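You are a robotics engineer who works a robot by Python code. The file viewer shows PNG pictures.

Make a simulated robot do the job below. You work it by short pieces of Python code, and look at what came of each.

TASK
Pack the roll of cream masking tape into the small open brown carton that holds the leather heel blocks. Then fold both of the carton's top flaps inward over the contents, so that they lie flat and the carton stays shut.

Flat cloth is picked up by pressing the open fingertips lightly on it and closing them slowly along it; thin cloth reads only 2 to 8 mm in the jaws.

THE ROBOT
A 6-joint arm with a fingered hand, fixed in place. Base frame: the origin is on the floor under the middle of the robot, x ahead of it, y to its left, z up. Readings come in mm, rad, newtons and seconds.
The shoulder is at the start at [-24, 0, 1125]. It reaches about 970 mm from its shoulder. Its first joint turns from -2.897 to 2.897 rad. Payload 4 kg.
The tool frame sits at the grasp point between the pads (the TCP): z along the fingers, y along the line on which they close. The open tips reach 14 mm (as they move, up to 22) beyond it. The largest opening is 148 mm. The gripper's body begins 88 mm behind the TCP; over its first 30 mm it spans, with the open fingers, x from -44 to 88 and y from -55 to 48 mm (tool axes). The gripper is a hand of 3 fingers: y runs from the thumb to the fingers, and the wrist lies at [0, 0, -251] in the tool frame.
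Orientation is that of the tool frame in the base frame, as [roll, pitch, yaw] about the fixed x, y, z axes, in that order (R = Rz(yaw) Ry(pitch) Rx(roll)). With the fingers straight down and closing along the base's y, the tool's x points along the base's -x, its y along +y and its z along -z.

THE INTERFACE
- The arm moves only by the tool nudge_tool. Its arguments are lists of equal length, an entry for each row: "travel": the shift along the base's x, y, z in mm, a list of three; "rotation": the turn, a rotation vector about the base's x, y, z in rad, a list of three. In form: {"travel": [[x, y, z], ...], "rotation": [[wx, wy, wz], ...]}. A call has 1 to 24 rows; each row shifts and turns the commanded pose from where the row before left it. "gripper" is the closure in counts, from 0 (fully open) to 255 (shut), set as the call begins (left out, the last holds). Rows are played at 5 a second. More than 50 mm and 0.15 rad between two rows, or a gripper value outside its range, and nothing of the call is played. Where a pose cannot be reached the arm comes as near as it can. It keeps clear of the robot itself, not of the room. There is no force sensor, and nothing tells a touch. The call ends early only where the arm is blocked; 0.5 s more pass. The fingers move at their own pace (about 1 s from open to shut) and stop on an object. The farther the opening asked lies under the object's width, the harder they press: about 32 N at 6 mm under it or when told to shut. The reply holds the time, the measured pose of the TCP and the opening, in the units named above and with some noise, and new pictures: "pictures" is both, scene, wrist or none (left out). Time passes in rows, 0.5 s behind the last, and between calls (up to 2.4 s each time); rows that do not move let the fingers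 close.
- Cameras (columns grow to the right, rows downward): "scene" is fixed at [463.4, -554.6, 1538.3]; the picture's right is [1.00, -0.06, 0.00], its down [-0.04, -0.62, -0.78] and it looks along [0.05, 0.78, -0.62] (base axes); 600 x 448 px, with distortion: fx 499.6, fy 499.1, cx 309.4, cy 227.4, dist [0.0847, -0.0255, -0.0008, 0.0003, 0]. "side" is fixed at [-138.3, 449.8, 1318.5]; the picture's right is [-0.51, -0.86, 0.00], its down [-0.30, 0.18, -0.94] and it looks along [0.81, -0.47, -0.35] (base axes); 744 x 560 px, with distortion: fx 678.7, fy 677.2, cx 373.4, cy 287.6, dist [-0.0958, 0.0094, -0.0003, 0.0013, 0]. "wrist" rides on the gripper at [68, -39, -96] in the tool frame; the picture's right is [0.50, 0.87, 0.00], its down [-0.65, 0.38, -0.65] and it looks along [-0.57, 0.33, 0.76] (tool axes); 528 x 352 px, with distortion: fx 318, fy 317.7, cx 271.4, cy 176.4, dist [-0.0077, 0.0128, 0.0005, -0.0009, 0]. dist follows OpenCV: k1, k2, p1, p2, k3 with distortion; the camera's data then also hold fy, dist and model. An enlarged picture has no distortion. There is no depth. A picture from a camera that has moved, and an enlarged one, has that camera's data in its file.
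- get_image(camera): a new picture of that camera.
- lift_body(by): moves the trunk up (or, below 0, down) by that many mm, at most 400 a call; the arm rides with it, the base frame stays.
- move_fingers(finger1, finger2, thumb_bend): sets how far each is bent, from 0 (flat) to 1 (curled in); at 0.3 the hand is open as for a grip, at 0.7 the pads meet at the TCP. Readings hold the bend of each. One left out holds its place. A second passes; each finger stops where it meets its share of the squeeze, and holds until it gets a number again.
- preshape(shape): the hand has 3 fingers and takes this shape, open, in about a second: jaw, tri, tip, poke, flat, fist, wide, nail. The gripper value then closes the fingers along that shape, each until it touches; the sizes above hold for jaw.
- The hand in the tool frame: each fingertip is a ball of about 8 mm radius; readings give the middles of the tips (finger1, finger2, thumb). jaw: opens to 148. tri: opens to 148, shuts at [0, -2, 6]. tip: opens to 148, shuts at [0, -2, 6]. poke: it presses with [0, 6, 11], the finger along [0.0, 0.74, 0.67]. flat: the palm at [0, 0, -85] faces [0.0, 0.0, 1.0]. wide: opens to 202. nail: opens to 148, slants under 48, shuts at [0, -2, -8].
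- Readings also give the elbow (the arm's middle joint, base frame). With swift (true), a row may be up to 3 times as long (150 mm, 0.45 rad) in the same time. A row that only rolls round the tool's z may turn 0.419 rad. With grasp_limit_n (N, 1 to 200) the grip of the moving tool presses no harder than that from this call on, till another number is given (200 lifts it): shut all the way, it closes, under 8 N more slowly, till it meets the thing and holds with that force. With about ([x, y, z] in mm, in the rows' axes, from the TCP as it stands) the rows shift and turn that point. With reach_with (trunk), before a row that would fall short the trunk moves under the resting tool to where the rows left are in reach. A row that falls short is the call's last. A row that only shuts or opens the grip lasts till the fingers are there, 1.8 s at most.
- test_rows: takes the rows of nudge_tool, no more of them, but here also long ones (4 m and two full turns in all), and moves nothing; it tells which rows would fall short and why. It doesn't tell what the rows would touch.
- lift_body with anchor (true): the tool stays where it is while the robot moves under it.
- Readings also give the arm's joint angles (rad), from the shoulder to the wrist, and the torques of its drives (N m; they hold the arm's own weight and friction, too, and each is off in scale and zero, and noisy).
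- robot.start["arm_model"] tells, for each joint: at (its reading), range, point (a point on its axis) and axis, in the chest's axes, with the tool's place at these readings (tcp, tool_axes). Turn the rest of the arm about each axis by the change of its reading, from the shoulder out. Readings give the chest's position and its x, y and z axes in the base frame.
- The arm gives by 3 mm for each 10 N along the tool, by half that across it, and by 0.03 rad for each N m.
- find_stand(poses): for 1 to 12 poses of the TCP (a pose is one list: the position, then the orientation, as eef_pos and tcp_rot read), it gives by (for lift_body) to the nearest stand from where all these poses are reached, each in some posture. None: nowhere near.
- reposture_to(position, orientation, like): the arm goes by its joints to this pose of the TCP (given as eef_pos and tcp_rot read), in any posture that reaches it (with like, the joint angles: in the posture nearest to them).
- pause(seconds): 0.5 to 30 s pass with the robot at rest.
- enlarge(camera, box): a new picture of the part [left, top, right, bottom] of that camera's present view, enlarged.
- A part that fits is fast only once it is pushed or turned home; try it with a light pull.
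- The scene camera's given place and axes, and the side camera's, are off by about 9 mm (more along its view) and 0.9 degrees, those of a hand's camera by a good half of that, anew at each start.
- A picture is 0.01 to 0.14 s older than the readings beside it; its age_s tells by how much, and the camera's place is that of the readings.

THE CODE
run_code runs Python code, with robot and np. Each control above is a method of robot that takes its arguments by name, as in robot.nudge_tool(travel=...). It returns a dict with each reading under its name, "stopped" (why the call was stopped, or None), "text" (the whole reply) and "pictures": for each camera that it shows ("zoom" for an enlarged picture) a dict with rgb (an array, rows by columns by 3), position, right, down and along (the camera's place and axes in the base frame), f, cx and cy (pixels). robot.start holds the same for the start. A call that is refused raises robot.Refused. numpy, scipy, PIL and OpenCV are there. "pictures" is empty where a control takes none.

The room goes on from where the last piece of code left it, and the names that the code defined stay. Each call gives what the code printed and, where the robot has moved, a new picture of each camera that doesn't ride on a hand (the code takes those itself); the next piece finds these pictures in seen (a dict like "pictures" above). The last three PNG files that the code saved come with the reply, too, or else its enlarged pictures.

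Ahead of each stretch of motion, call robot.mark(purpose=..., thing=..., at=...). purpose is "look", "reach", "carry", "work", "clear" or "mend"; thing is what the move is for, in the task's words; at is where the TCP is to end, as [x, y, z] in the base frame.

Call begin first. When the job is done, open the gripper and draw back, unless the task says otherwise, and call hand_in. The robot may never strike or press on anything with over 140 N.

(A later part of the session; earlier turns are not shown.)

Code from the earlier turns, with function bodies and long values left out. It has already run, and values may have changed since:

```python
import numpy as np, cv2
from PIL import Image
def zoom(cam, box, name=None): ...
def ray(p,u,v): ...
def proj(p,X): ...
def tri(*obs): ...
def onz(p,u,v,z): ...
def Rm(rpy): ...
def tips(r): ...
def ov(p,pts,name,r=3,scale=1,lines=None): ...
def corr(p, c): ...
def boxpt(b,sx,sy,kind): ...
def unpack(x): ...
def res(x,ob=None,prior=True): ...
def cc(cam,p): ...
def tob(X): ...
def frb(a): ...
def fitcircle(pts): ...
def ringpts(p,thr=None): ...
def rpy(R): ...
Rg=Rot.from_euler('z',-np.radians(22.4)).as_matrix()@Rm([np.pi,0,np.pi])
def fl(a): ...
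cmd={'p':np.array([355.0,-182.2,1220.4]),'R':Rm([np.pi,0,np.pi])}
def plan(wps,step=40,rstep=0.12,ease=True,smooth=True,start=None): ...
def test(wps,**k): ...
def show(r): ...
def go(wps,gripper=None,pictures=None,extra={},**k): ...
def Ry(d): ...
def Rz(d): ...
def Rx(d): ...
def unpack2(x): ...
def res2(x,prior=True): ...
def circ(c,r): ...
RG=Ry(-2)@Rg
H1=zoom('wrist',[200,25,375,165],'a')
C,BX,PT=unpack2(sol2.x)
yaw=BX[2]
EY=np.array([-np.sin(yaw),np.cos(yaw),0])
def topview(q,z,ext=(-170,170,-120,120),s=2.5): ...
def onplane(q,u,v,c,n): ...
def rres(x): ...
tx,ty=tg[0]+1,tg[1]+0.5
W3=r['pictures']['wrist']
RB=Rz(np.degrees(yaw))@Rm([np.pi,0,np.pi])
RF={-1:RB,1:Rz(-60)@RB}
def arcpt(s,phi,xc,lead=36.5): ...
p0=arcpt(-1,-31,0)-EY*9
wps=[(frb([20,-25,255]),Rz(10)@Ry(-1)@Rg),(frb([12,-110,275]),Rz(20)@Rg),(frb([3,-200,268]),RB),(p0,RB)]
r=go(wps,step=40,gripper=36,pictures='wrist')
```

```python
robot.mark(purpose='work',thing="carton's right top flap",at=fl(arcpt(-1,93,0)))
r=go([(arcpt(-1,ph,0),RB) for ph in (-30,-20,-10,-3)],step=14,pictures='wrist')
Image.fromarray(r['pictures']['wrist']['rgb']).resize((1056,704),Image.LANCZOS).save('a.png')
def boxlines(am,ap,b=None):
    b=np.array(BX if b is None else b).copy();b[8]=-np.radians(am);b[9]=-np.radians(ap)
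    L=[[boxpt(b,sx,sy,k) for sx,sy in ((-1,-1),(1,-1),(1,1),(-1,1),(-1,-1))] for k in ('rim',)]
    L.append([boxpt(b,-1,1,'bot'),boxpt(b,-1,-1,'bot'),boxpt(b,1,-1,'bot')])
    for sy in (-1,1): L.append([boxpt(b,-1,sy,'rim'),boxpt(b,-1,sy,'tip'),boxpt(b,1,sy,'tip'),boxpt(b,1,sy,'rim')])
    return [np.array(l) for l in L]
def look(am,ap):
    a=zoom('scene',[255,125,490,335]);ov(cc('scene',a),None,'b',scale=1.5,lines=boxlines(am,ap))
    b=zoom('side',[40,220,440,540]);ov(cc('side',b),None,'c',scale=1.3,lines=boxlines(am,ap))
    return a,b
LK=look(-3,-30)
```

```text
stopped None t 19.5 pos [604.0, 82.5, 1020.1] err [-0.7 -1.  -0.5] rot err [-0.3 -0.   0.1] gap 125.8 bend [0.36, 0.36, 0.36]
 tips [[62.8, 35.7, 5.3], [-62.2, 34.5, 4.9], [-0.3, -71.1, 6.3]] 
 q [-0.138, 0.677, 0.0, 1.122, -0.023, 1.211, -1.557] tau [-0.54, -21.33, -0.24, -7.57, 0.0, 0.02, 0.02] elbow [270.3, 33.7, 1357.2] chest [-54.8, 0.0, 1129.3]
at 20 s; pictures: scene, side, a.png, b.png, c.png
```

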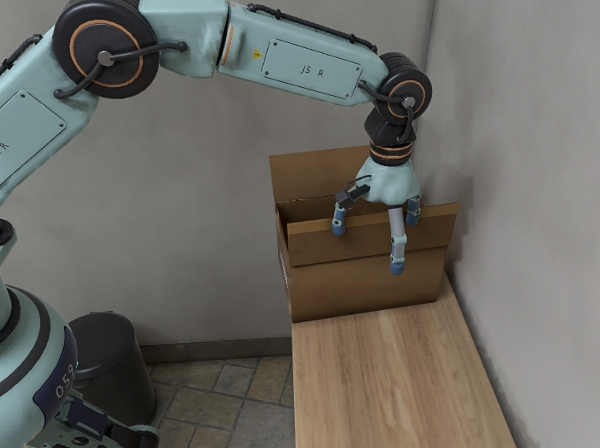

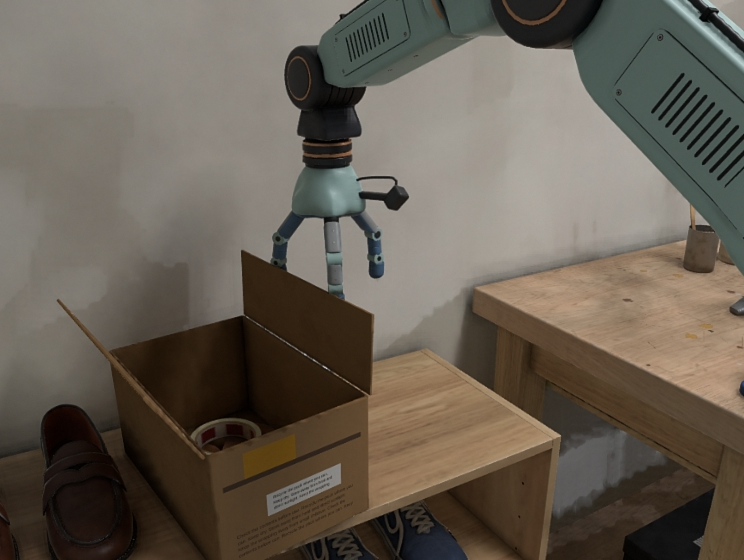

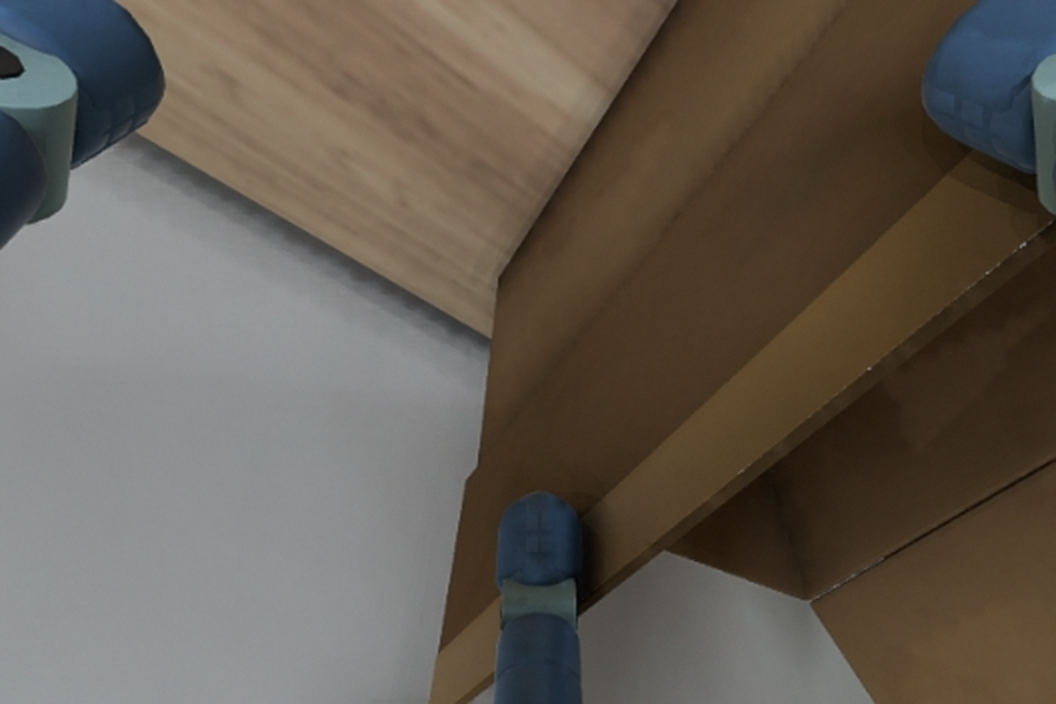

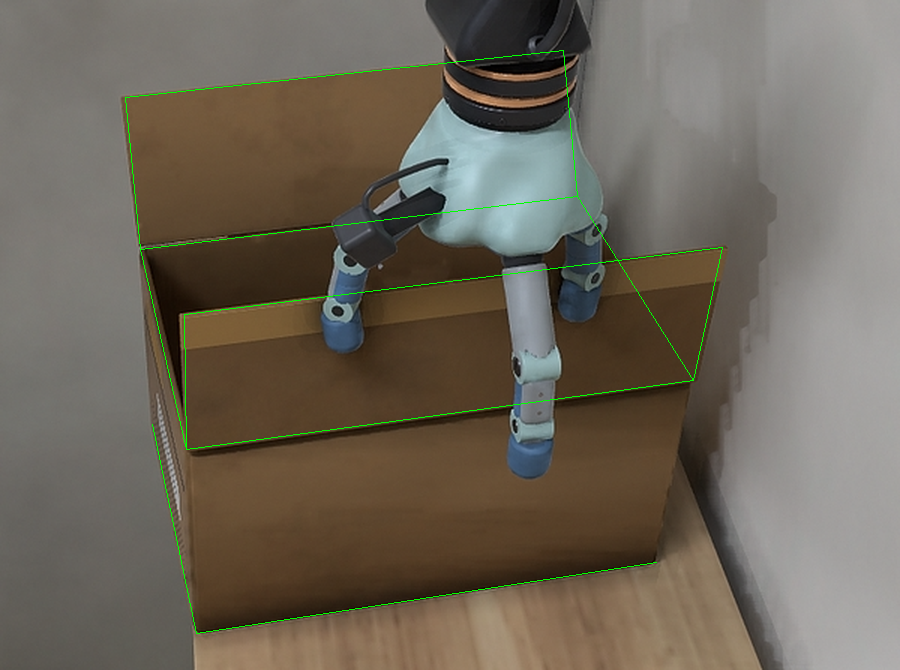

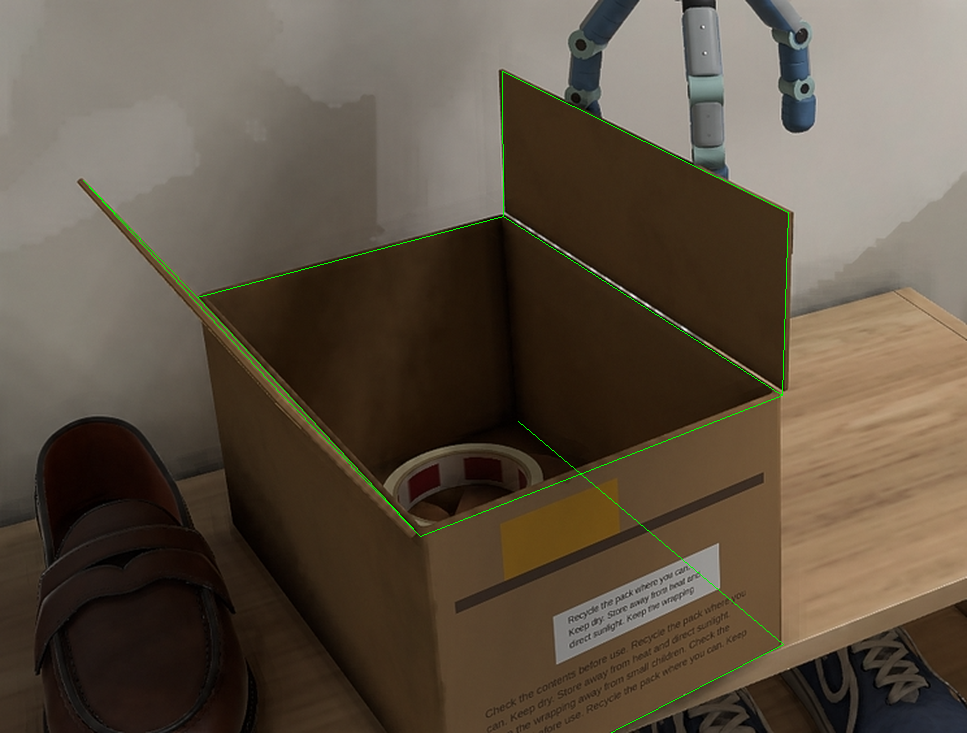

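```python
r=go([(arcpt(-1,ph,0),RB) for ph in (5,15,25,35,45,55,65,75,85,91)],step=14,pictures='wrist')
Image.fromarray(r['pictures']['wrist']['rgb']).resize((1056,704),Image.LANCZOS).save('a.png')
LK=look(90,-30)
```

```text
stopped None t 21.7 pos [593.4, 167.2, 954.2] err [-0.2  0.1  3.6] rot err [-0.2  0.  -0. ] gap 126.0 bend [0.35, 0.36, 0.36]
 tips [[62.3, 35.9, 6.5], [-62.2, 34.5, 4.9], [-0.3, -71.1, 6.3]] 
 q [-0.271, 0.768, 0.0, 1.157, -0.042, 1.089, -1.414] tau [-1.49, -18.06, 0.0, -4.74, 0.04, -0.06, 0.04] elbow [284.4, 77.0, 1332.2] chest [-54.9, -0.2, 1129.4]
at 22 s; pictures: scene, side, a.png, b.png, c.png
```

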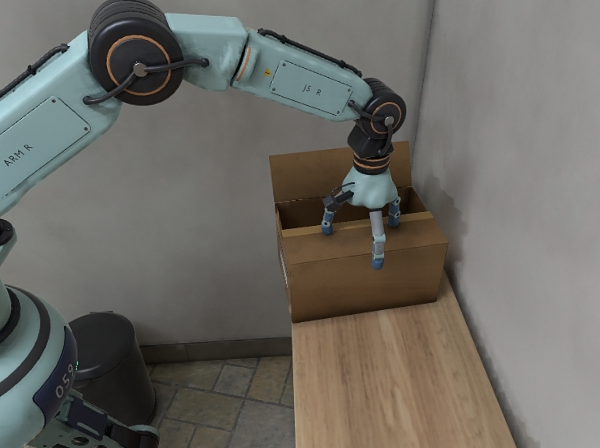

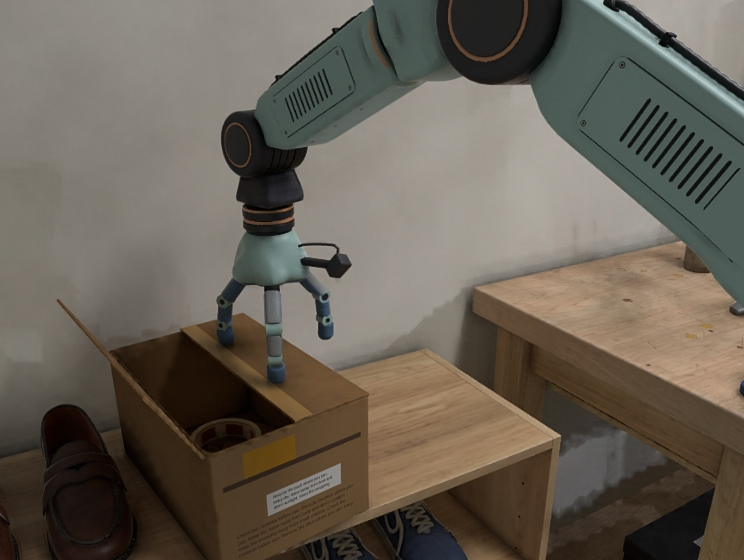

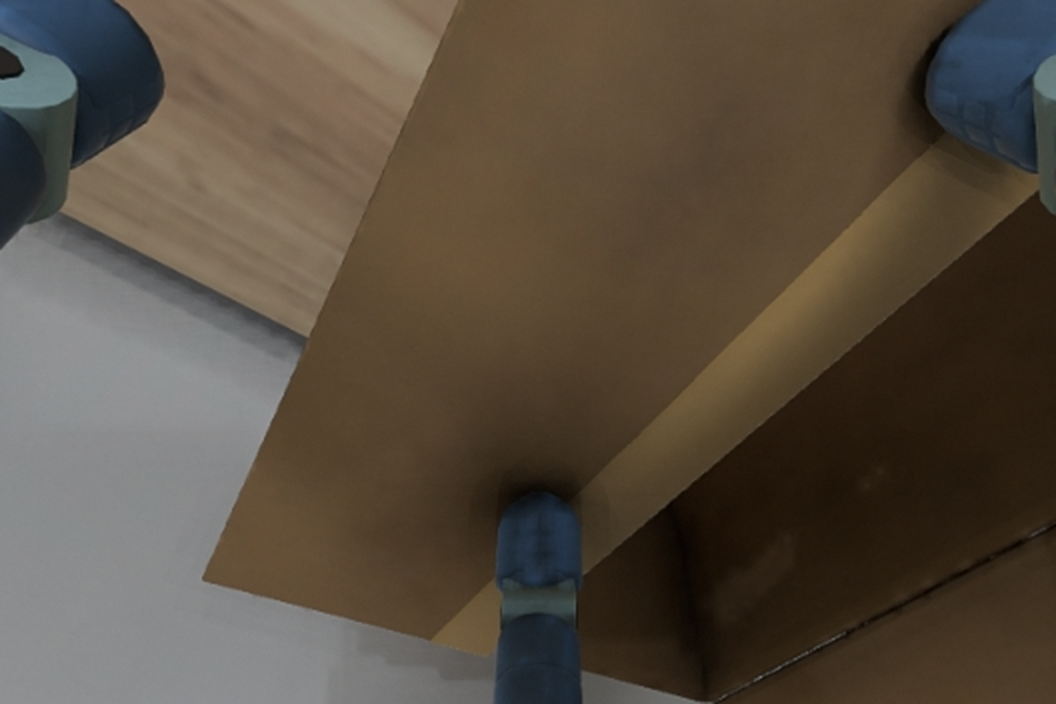

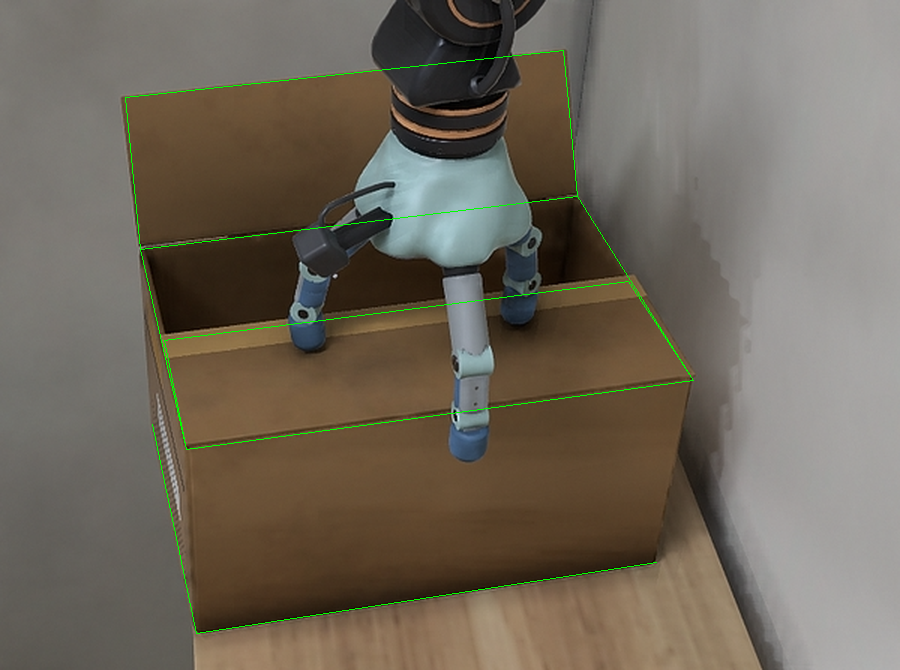

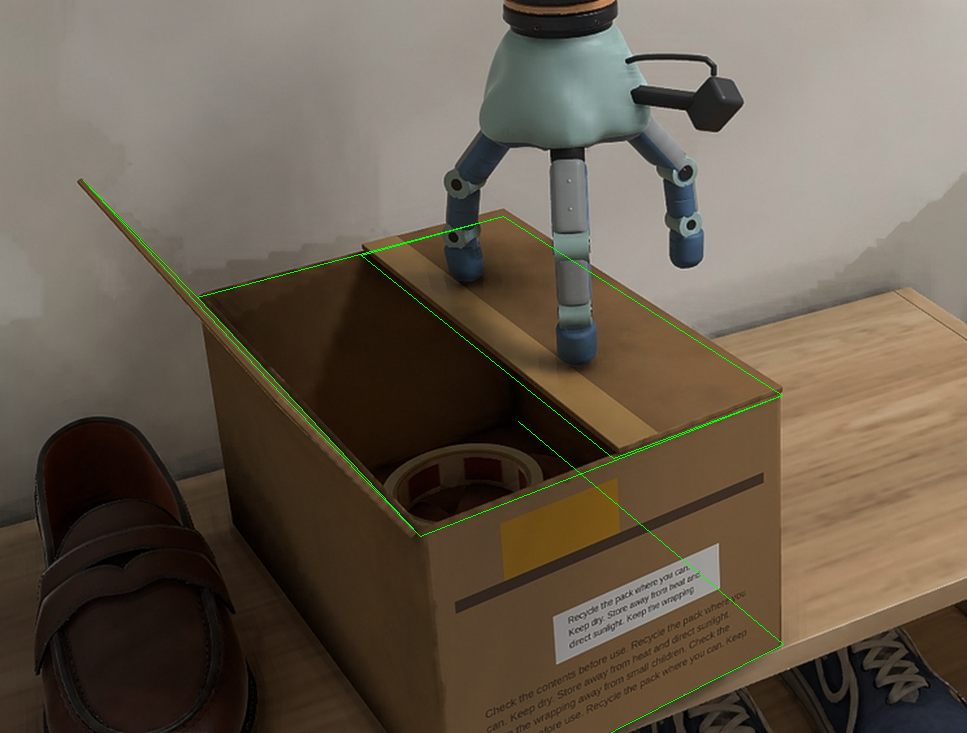

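```python
XC=-55
p0=arcpt(1,-31,XC)+EY*9
wps=[(frb([-5,-58,215]),Rz(-5)@RB),(frb([-25,30,268]),Rz(-28)@RB),(frb([-48,140,274]),Rz(-52)@RB),(frb([XC,203,266]),RF[1]),(p0,RF[1])]
test(wps+[(arcpt(1,ph,XC),RF[1]) for ph in (-30,0,30,60,91)])
tr,ro,pp,rr=plan(wps,step=40,rstep=.135)
for p_,r_ in zip(pp,rr):
    print(tob(p_),[tob(p_+r_.apply(t))[1:] for t in ([62,36,14],[-62,36,14],[0,-71,14])])
```

```text
17 rows: every row is in reach
fingertips at the last pose, as now bent (base frame): [[511.0, 365.0, 944.0], [587.0, 265.0, 945.0], [464.0, 249.0, 944.0]]
[ -0.  -67.3 168.8] [array([-31.3, 154.8]), array([-31.3, 154.8]), array([-138.3,  154.8])]
[ -1.6 -65.2 188.6] [array([-27.2, 174.6]), array([-31.3, 174.6]), array([-136.2,  174.6])]
[ -6.7 -53.5 222.8] [array([ -9.9, 208.8]), array([-25.8, 208.8]), array([-123.9,  208.8])]
[-13.  -27.9 246.1] [array([ 23. , 232.1]), array([ -9.2, 232.1]), array([-96.4, 232.1])]
[-20.1   6.7 262.7] [array([ 63.9, 248.7]), array([ 15.9, 248.7]), array([-58.8, 248.7])]
[-27.3  40.4 269.1] [array([102.8, 255.1]), array([ 40. , 255.1]), array([-20.8, 255.1])]
[-35.1  74.5 271.8] [array([141.1, 257.8]), array([ 64.5, 257.8]), array([ 18.6, 257.8])]
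[-42.8 110.4 273.6] [array([180. , 259.6]), array([ 91. , 259.6]), array([ 61. , 259.6])]
[-49.1 147.9 273.9] [array([219.1, 259.9]), array([120.1, 259.9]), array([105.2, 259.9])]
[-53.6 187.4 270.7] [array([259. , 256.7]), array([154.9, 256.7]), array([148.7, 256.7])]
[-55.  205.5 244.9] [array([277.2, 230.9]), array([169.8, 230.9]), array([170. , 230.9])]
[-55. 206. 225.] [array([277.7, 211. ]), array([170.3, 211. ]), array([170.5, 211. ])]
at 22 s; pictures: scene, side
```

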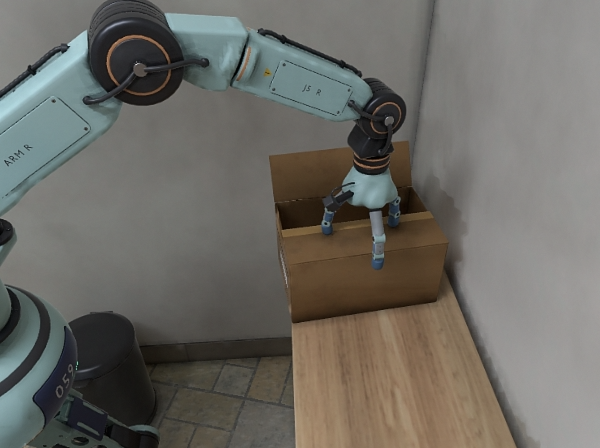

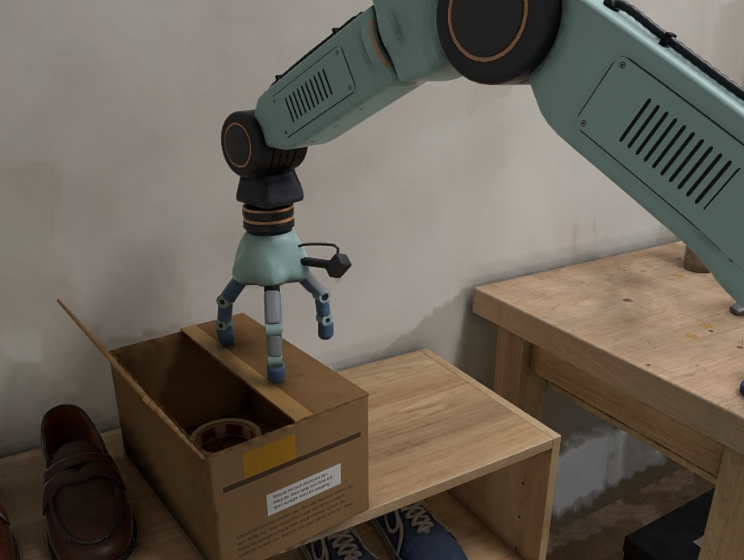

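```python
p0=arcpt(1,-31,XC)+EY*12
wps=[(frb([-5,-58,215]),Rz(-5)@RB),(frb([-25,30,268]),Rz(-28)@RB),(frb([-48,140,277]),Rz(-52)@RB),(frb([XC,200,273]),RF[1]),(frb([XC,212,250]),RF[1]),(p0,RF[1])]
test(wps,step=36,rstep=.13)
robot.mark(purpose='reach',thing="carton's left top flap",at=fl(p0))
r=go(wps,step=36,rstep=.13,pictures='wrist')
Image.fromarray(r['pictures']['wrist']['rgb']).resize((1056,704),Image.LANCZOS).save('a.png')
LK=look(90,-30)
```

```text
12 rows: every row is in reach
fingertips at the last pose, as now bent (base frame): [[493.0, 505.0, 1000.0], [568.0, 406.0, 1001.0], [445.0, 390.0, 1000.0]]
stopped None t 24.6 pos [502.3, 434.0, 1005.7] err [-0.7  0.2 -1. ] rot err [ 0.2 -0.2  0. ] gap 128.0 bend [0.36, 0.36, 0.36]
 tips [[62.1, 35.2, 5.7], [-62.4, 35.6, 6.1], [-0.3, -71.1, 6.3]] 
 q [-0.71, 0.902, 0.0, 0.784, -0.089, 1.353, 0.07] tau [-2.3, -23.85, -0.25, -7.51, 0.09, -0.01, -0.02] elbow [242.7, 206.9, 1293.4] chest [-54.8, -0.1, 1129.3]
at 25 s; pictures: scene, side, a.png, b.png, c.png
```

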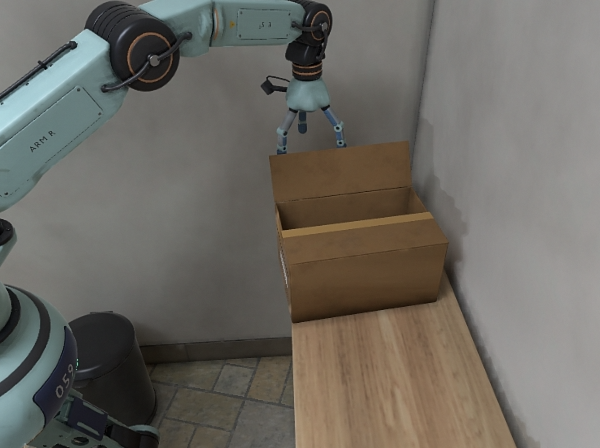

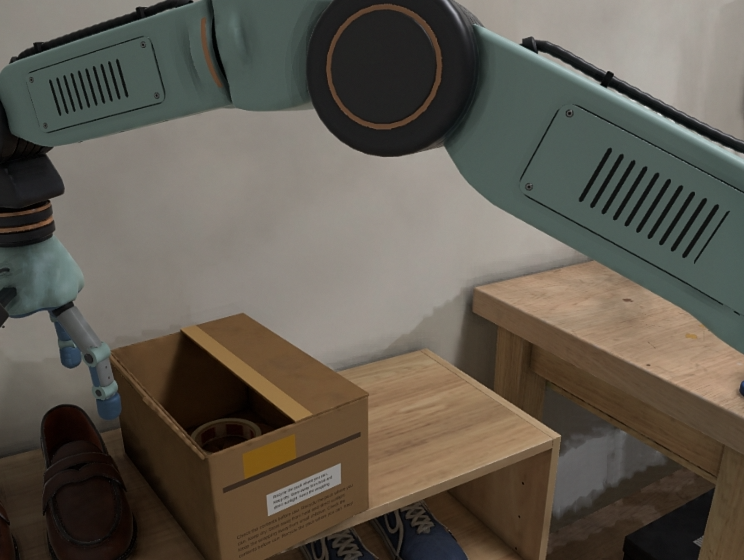

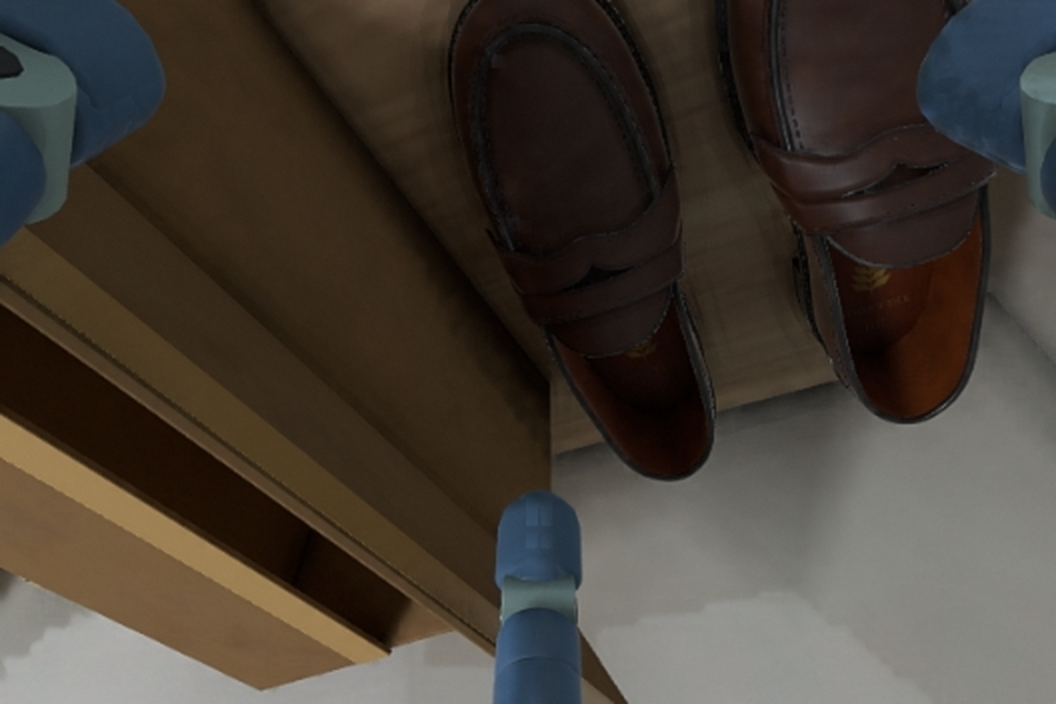

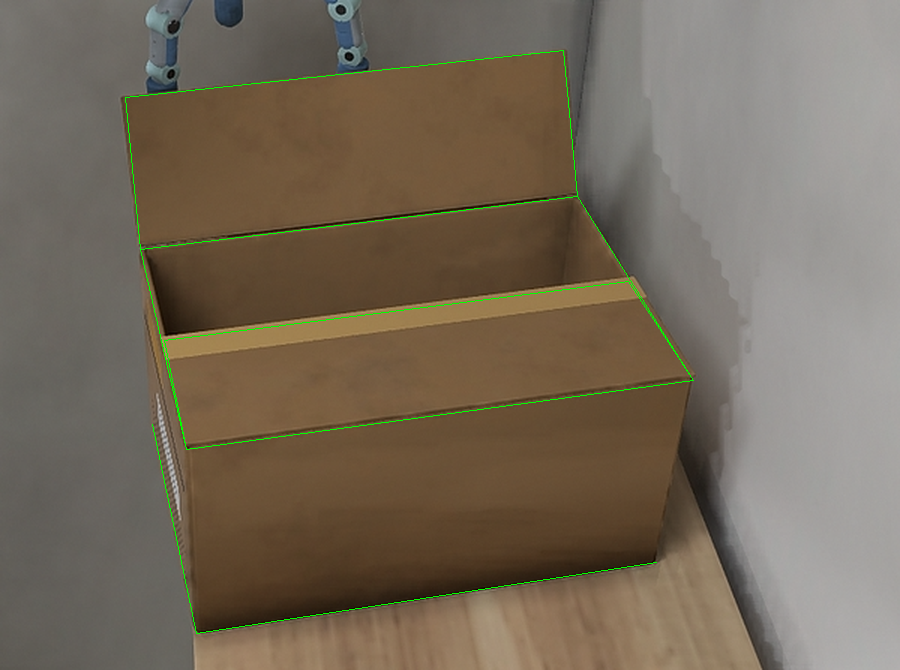

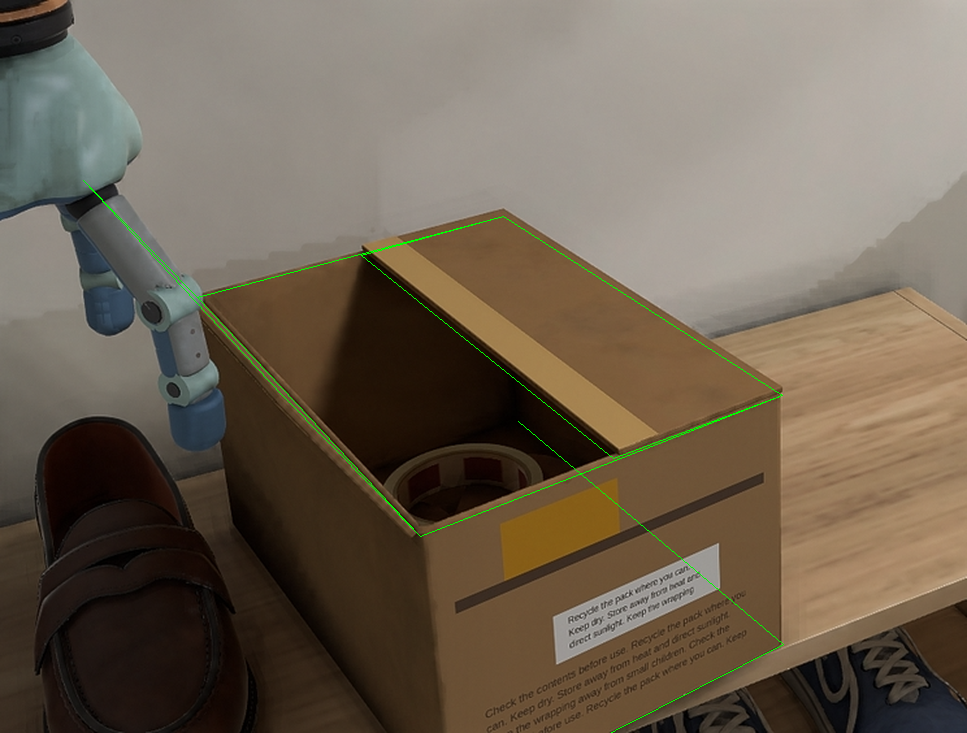

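```python
robot.mark(purpose='work',thing="carton's left top flap",at=fl(arcpt(1,90.5,XC)))
r=go([(arcpt(1,ph,XC),RF[1]) for ph in (-30,-20,-10,-3,5,15,25,35,45,55,65,75,85,90.5)],step=14,pictures='wrist')
Image.fromarray(r['pictures']['wrist']['rgb']).resize((1056,704),Image.LANCZOS).save('a.png')
LK=look(90,90)
```

```text
stopped None t 27.7 pos [520.9, 293.0, 952.9] err [-0.6 -0.5  1.8] rot err [-0.  -0.1 -0.1] gap 127.4 bend [0.36, 0.36, 0.36]
 tips [[62.1, 35.2, 5.7], [-62.4, 35.6, 6.1], [-0.3, -71.1, 6.3]] 
 q [-0.504, 0.719, 0.0, 1.274, -0.077, 1.03, -0.113] tau [-1.83, -17.8, -0.14, -5.21, -0.05, 0.07, 0.07] elbow [249.1, 132.8, 1348.0] chest [-55.2, -0.3, 1129.4]
at 28 s; pictures: scene, side, a.png, b.png, c.png
```

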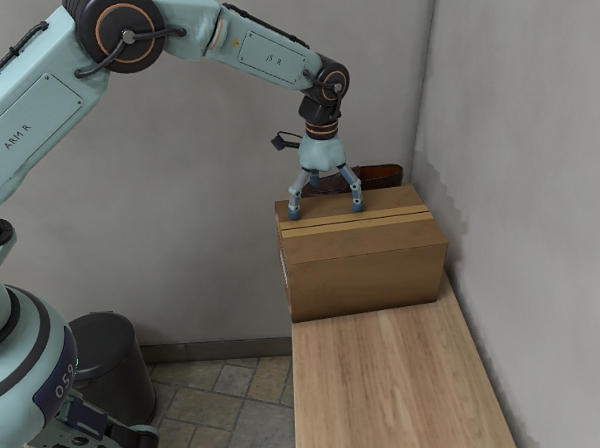

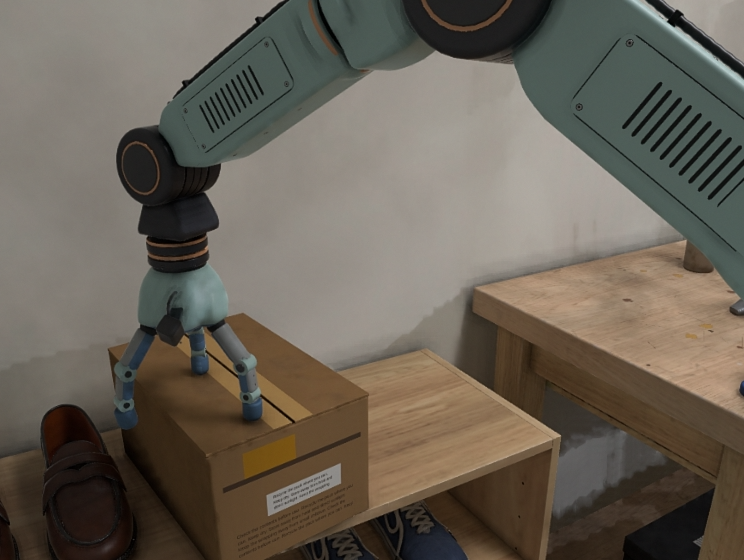

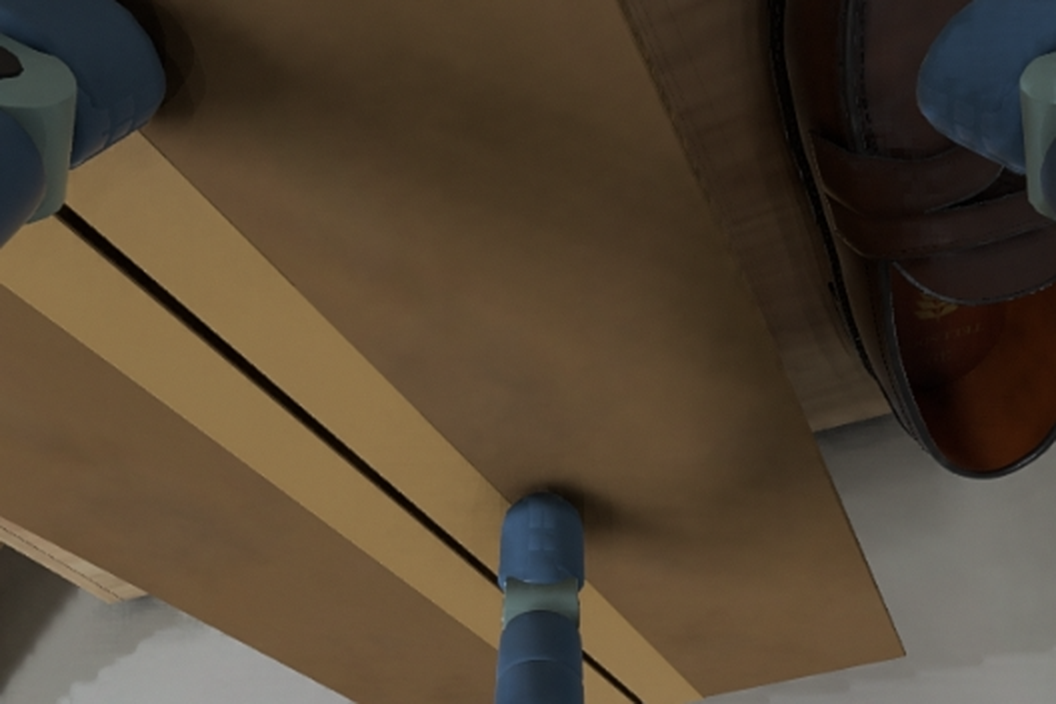

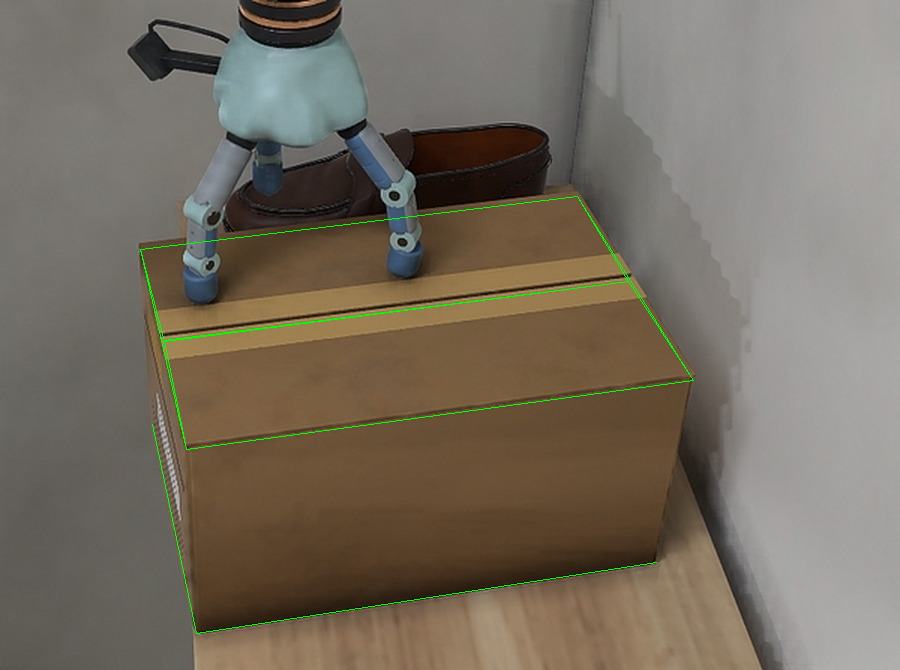

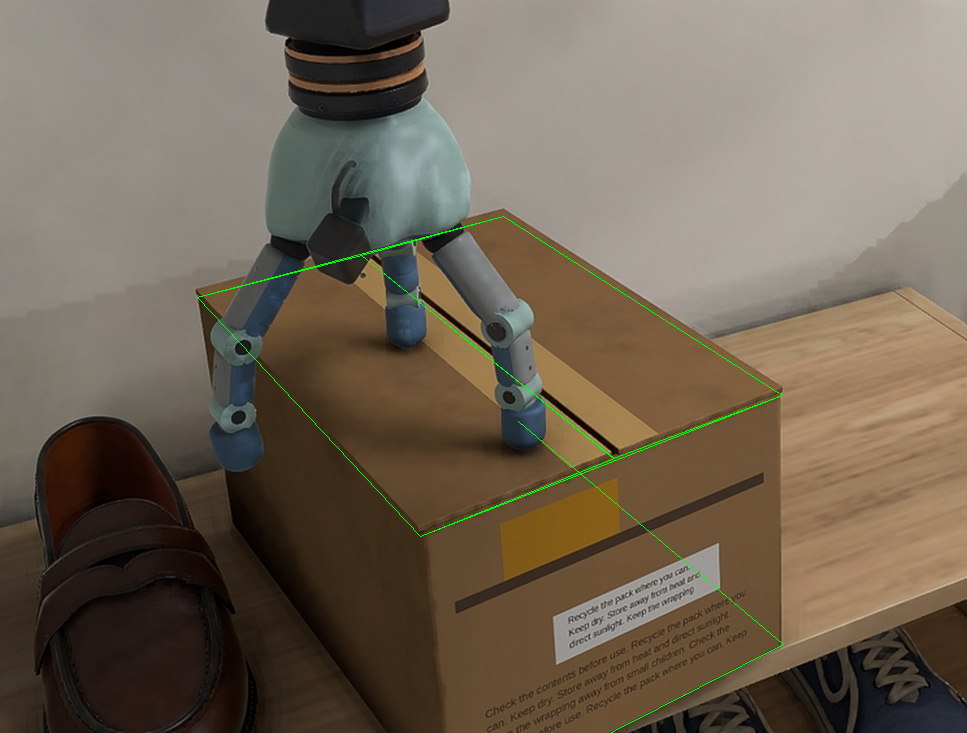

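```python
pe=np.array([410,215,1130.])
robot.mark(purpose='clear',thing='carton',at=fl(pe))
r=go([(cmd['p']+[-6,-3,55],None)],step=35,ease=False)
r=go([(pe,None)],step=42,gripper=0)
r=robot.pause(seconds=2)
a=zoom('scene',[255,150,475,335],'a');b=zoom('side',[70,280,420,560],'b')
ov(cc('side',b),None,'c',scale=1.3,lines=boxlines(90,90))
```

```text
stopped None t 28.6 pos [514.6, 290.8, 1005.2] err [-0.9  0.3 -0.9] rot err [ 0.1 -0.2 -0.1] gap 127.3 bend [0.36, 0.36, 0.36]
 tips [[62.1, 35.2, 5.7], [-62.8, 34.8, 6.2], [-0.3, -71.1, 6.3]] 
 q [-0.513, 0.637, 0.0, 1.267, -0.072, 1.119, -0.115] tau [-1.37, -20.22, -0.14, -7.41, 0.05, 0.12, -0.02] elbow [231.6, 122.4, 1372.2] chest [-54.6, 0.0, 1129.3]
stopped None t 30.2 pos [411.9, 214.7, 1129.8] err [ 1.9 -0.3 -0.2] rot err [ 0.2 -0.3 -0.1] gap 147.2 bend [0.3, 0.3, 0.3]
 tips [[71.3, 41.8, 5.9], [-70.6, 41.0, 6.4], [-0.3, -81.9, 7.2]] 
 q [-0.497, 0.187, 0.0, 1.639, -0.068, 1.194, -0.136] tau [-1.18, -14.14, -0.06, -7.61, -0.07, 0.06, 0.03] elbow [117.2, 53.6, 1470.6] chest [-54.7, -0.1, 1129.3]
at 32 s; pictures: scene, side, a.png, b.png, c.png
```

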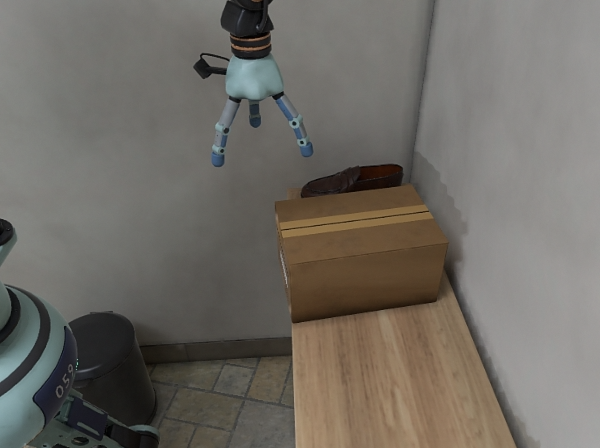

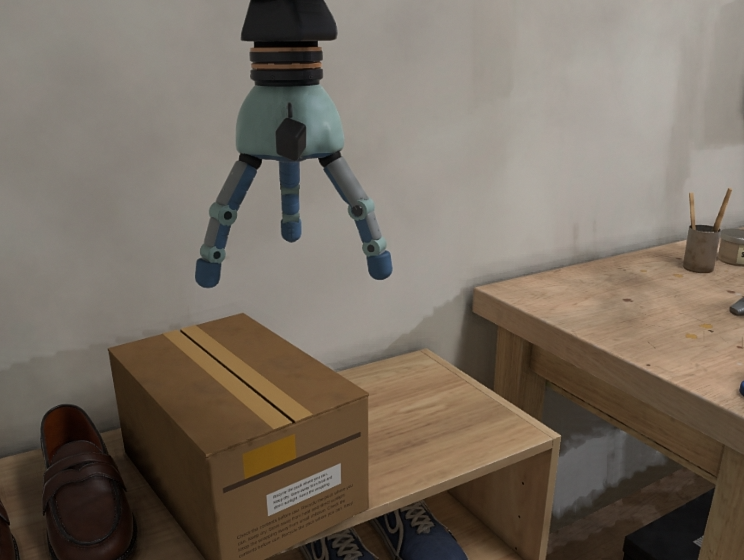

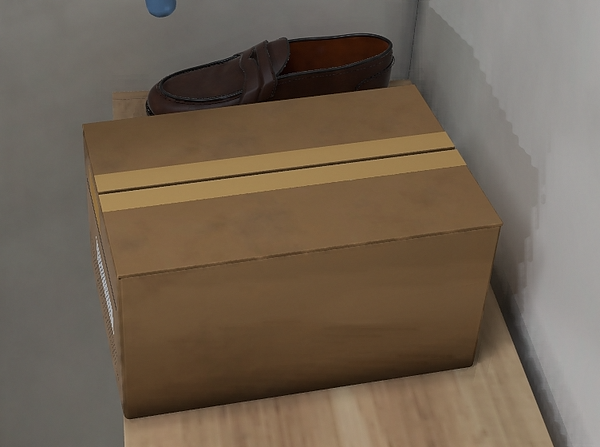

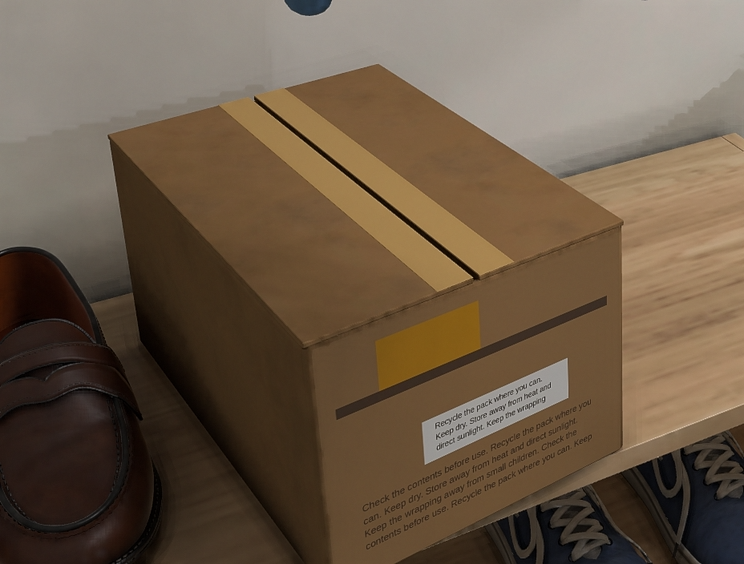

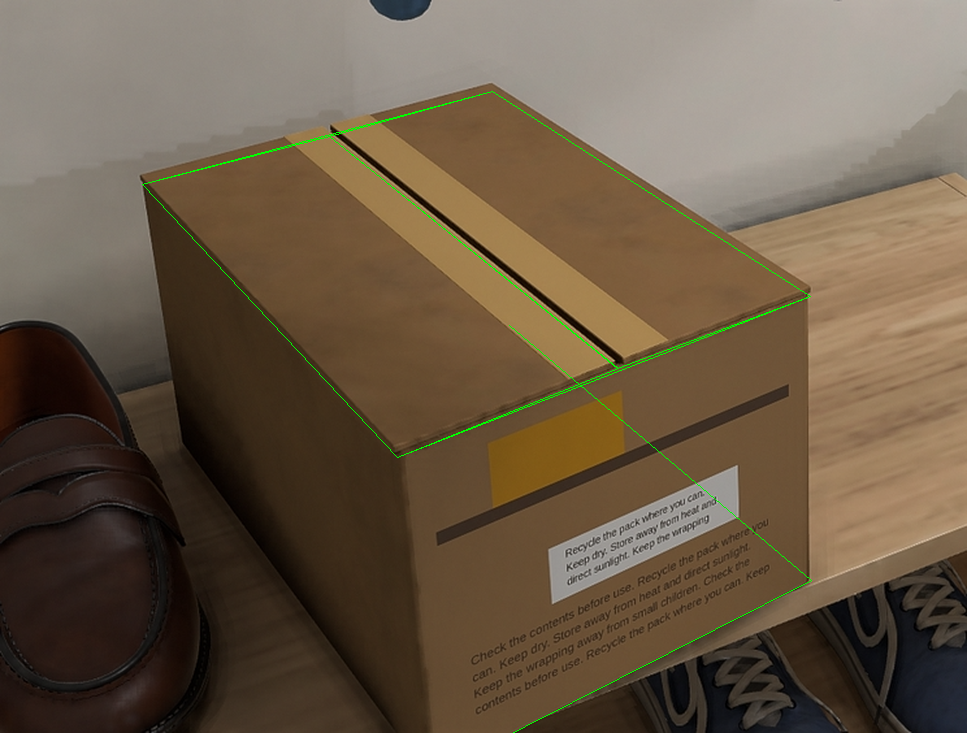

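Request:
hand_in()

```text
Handed in.
```

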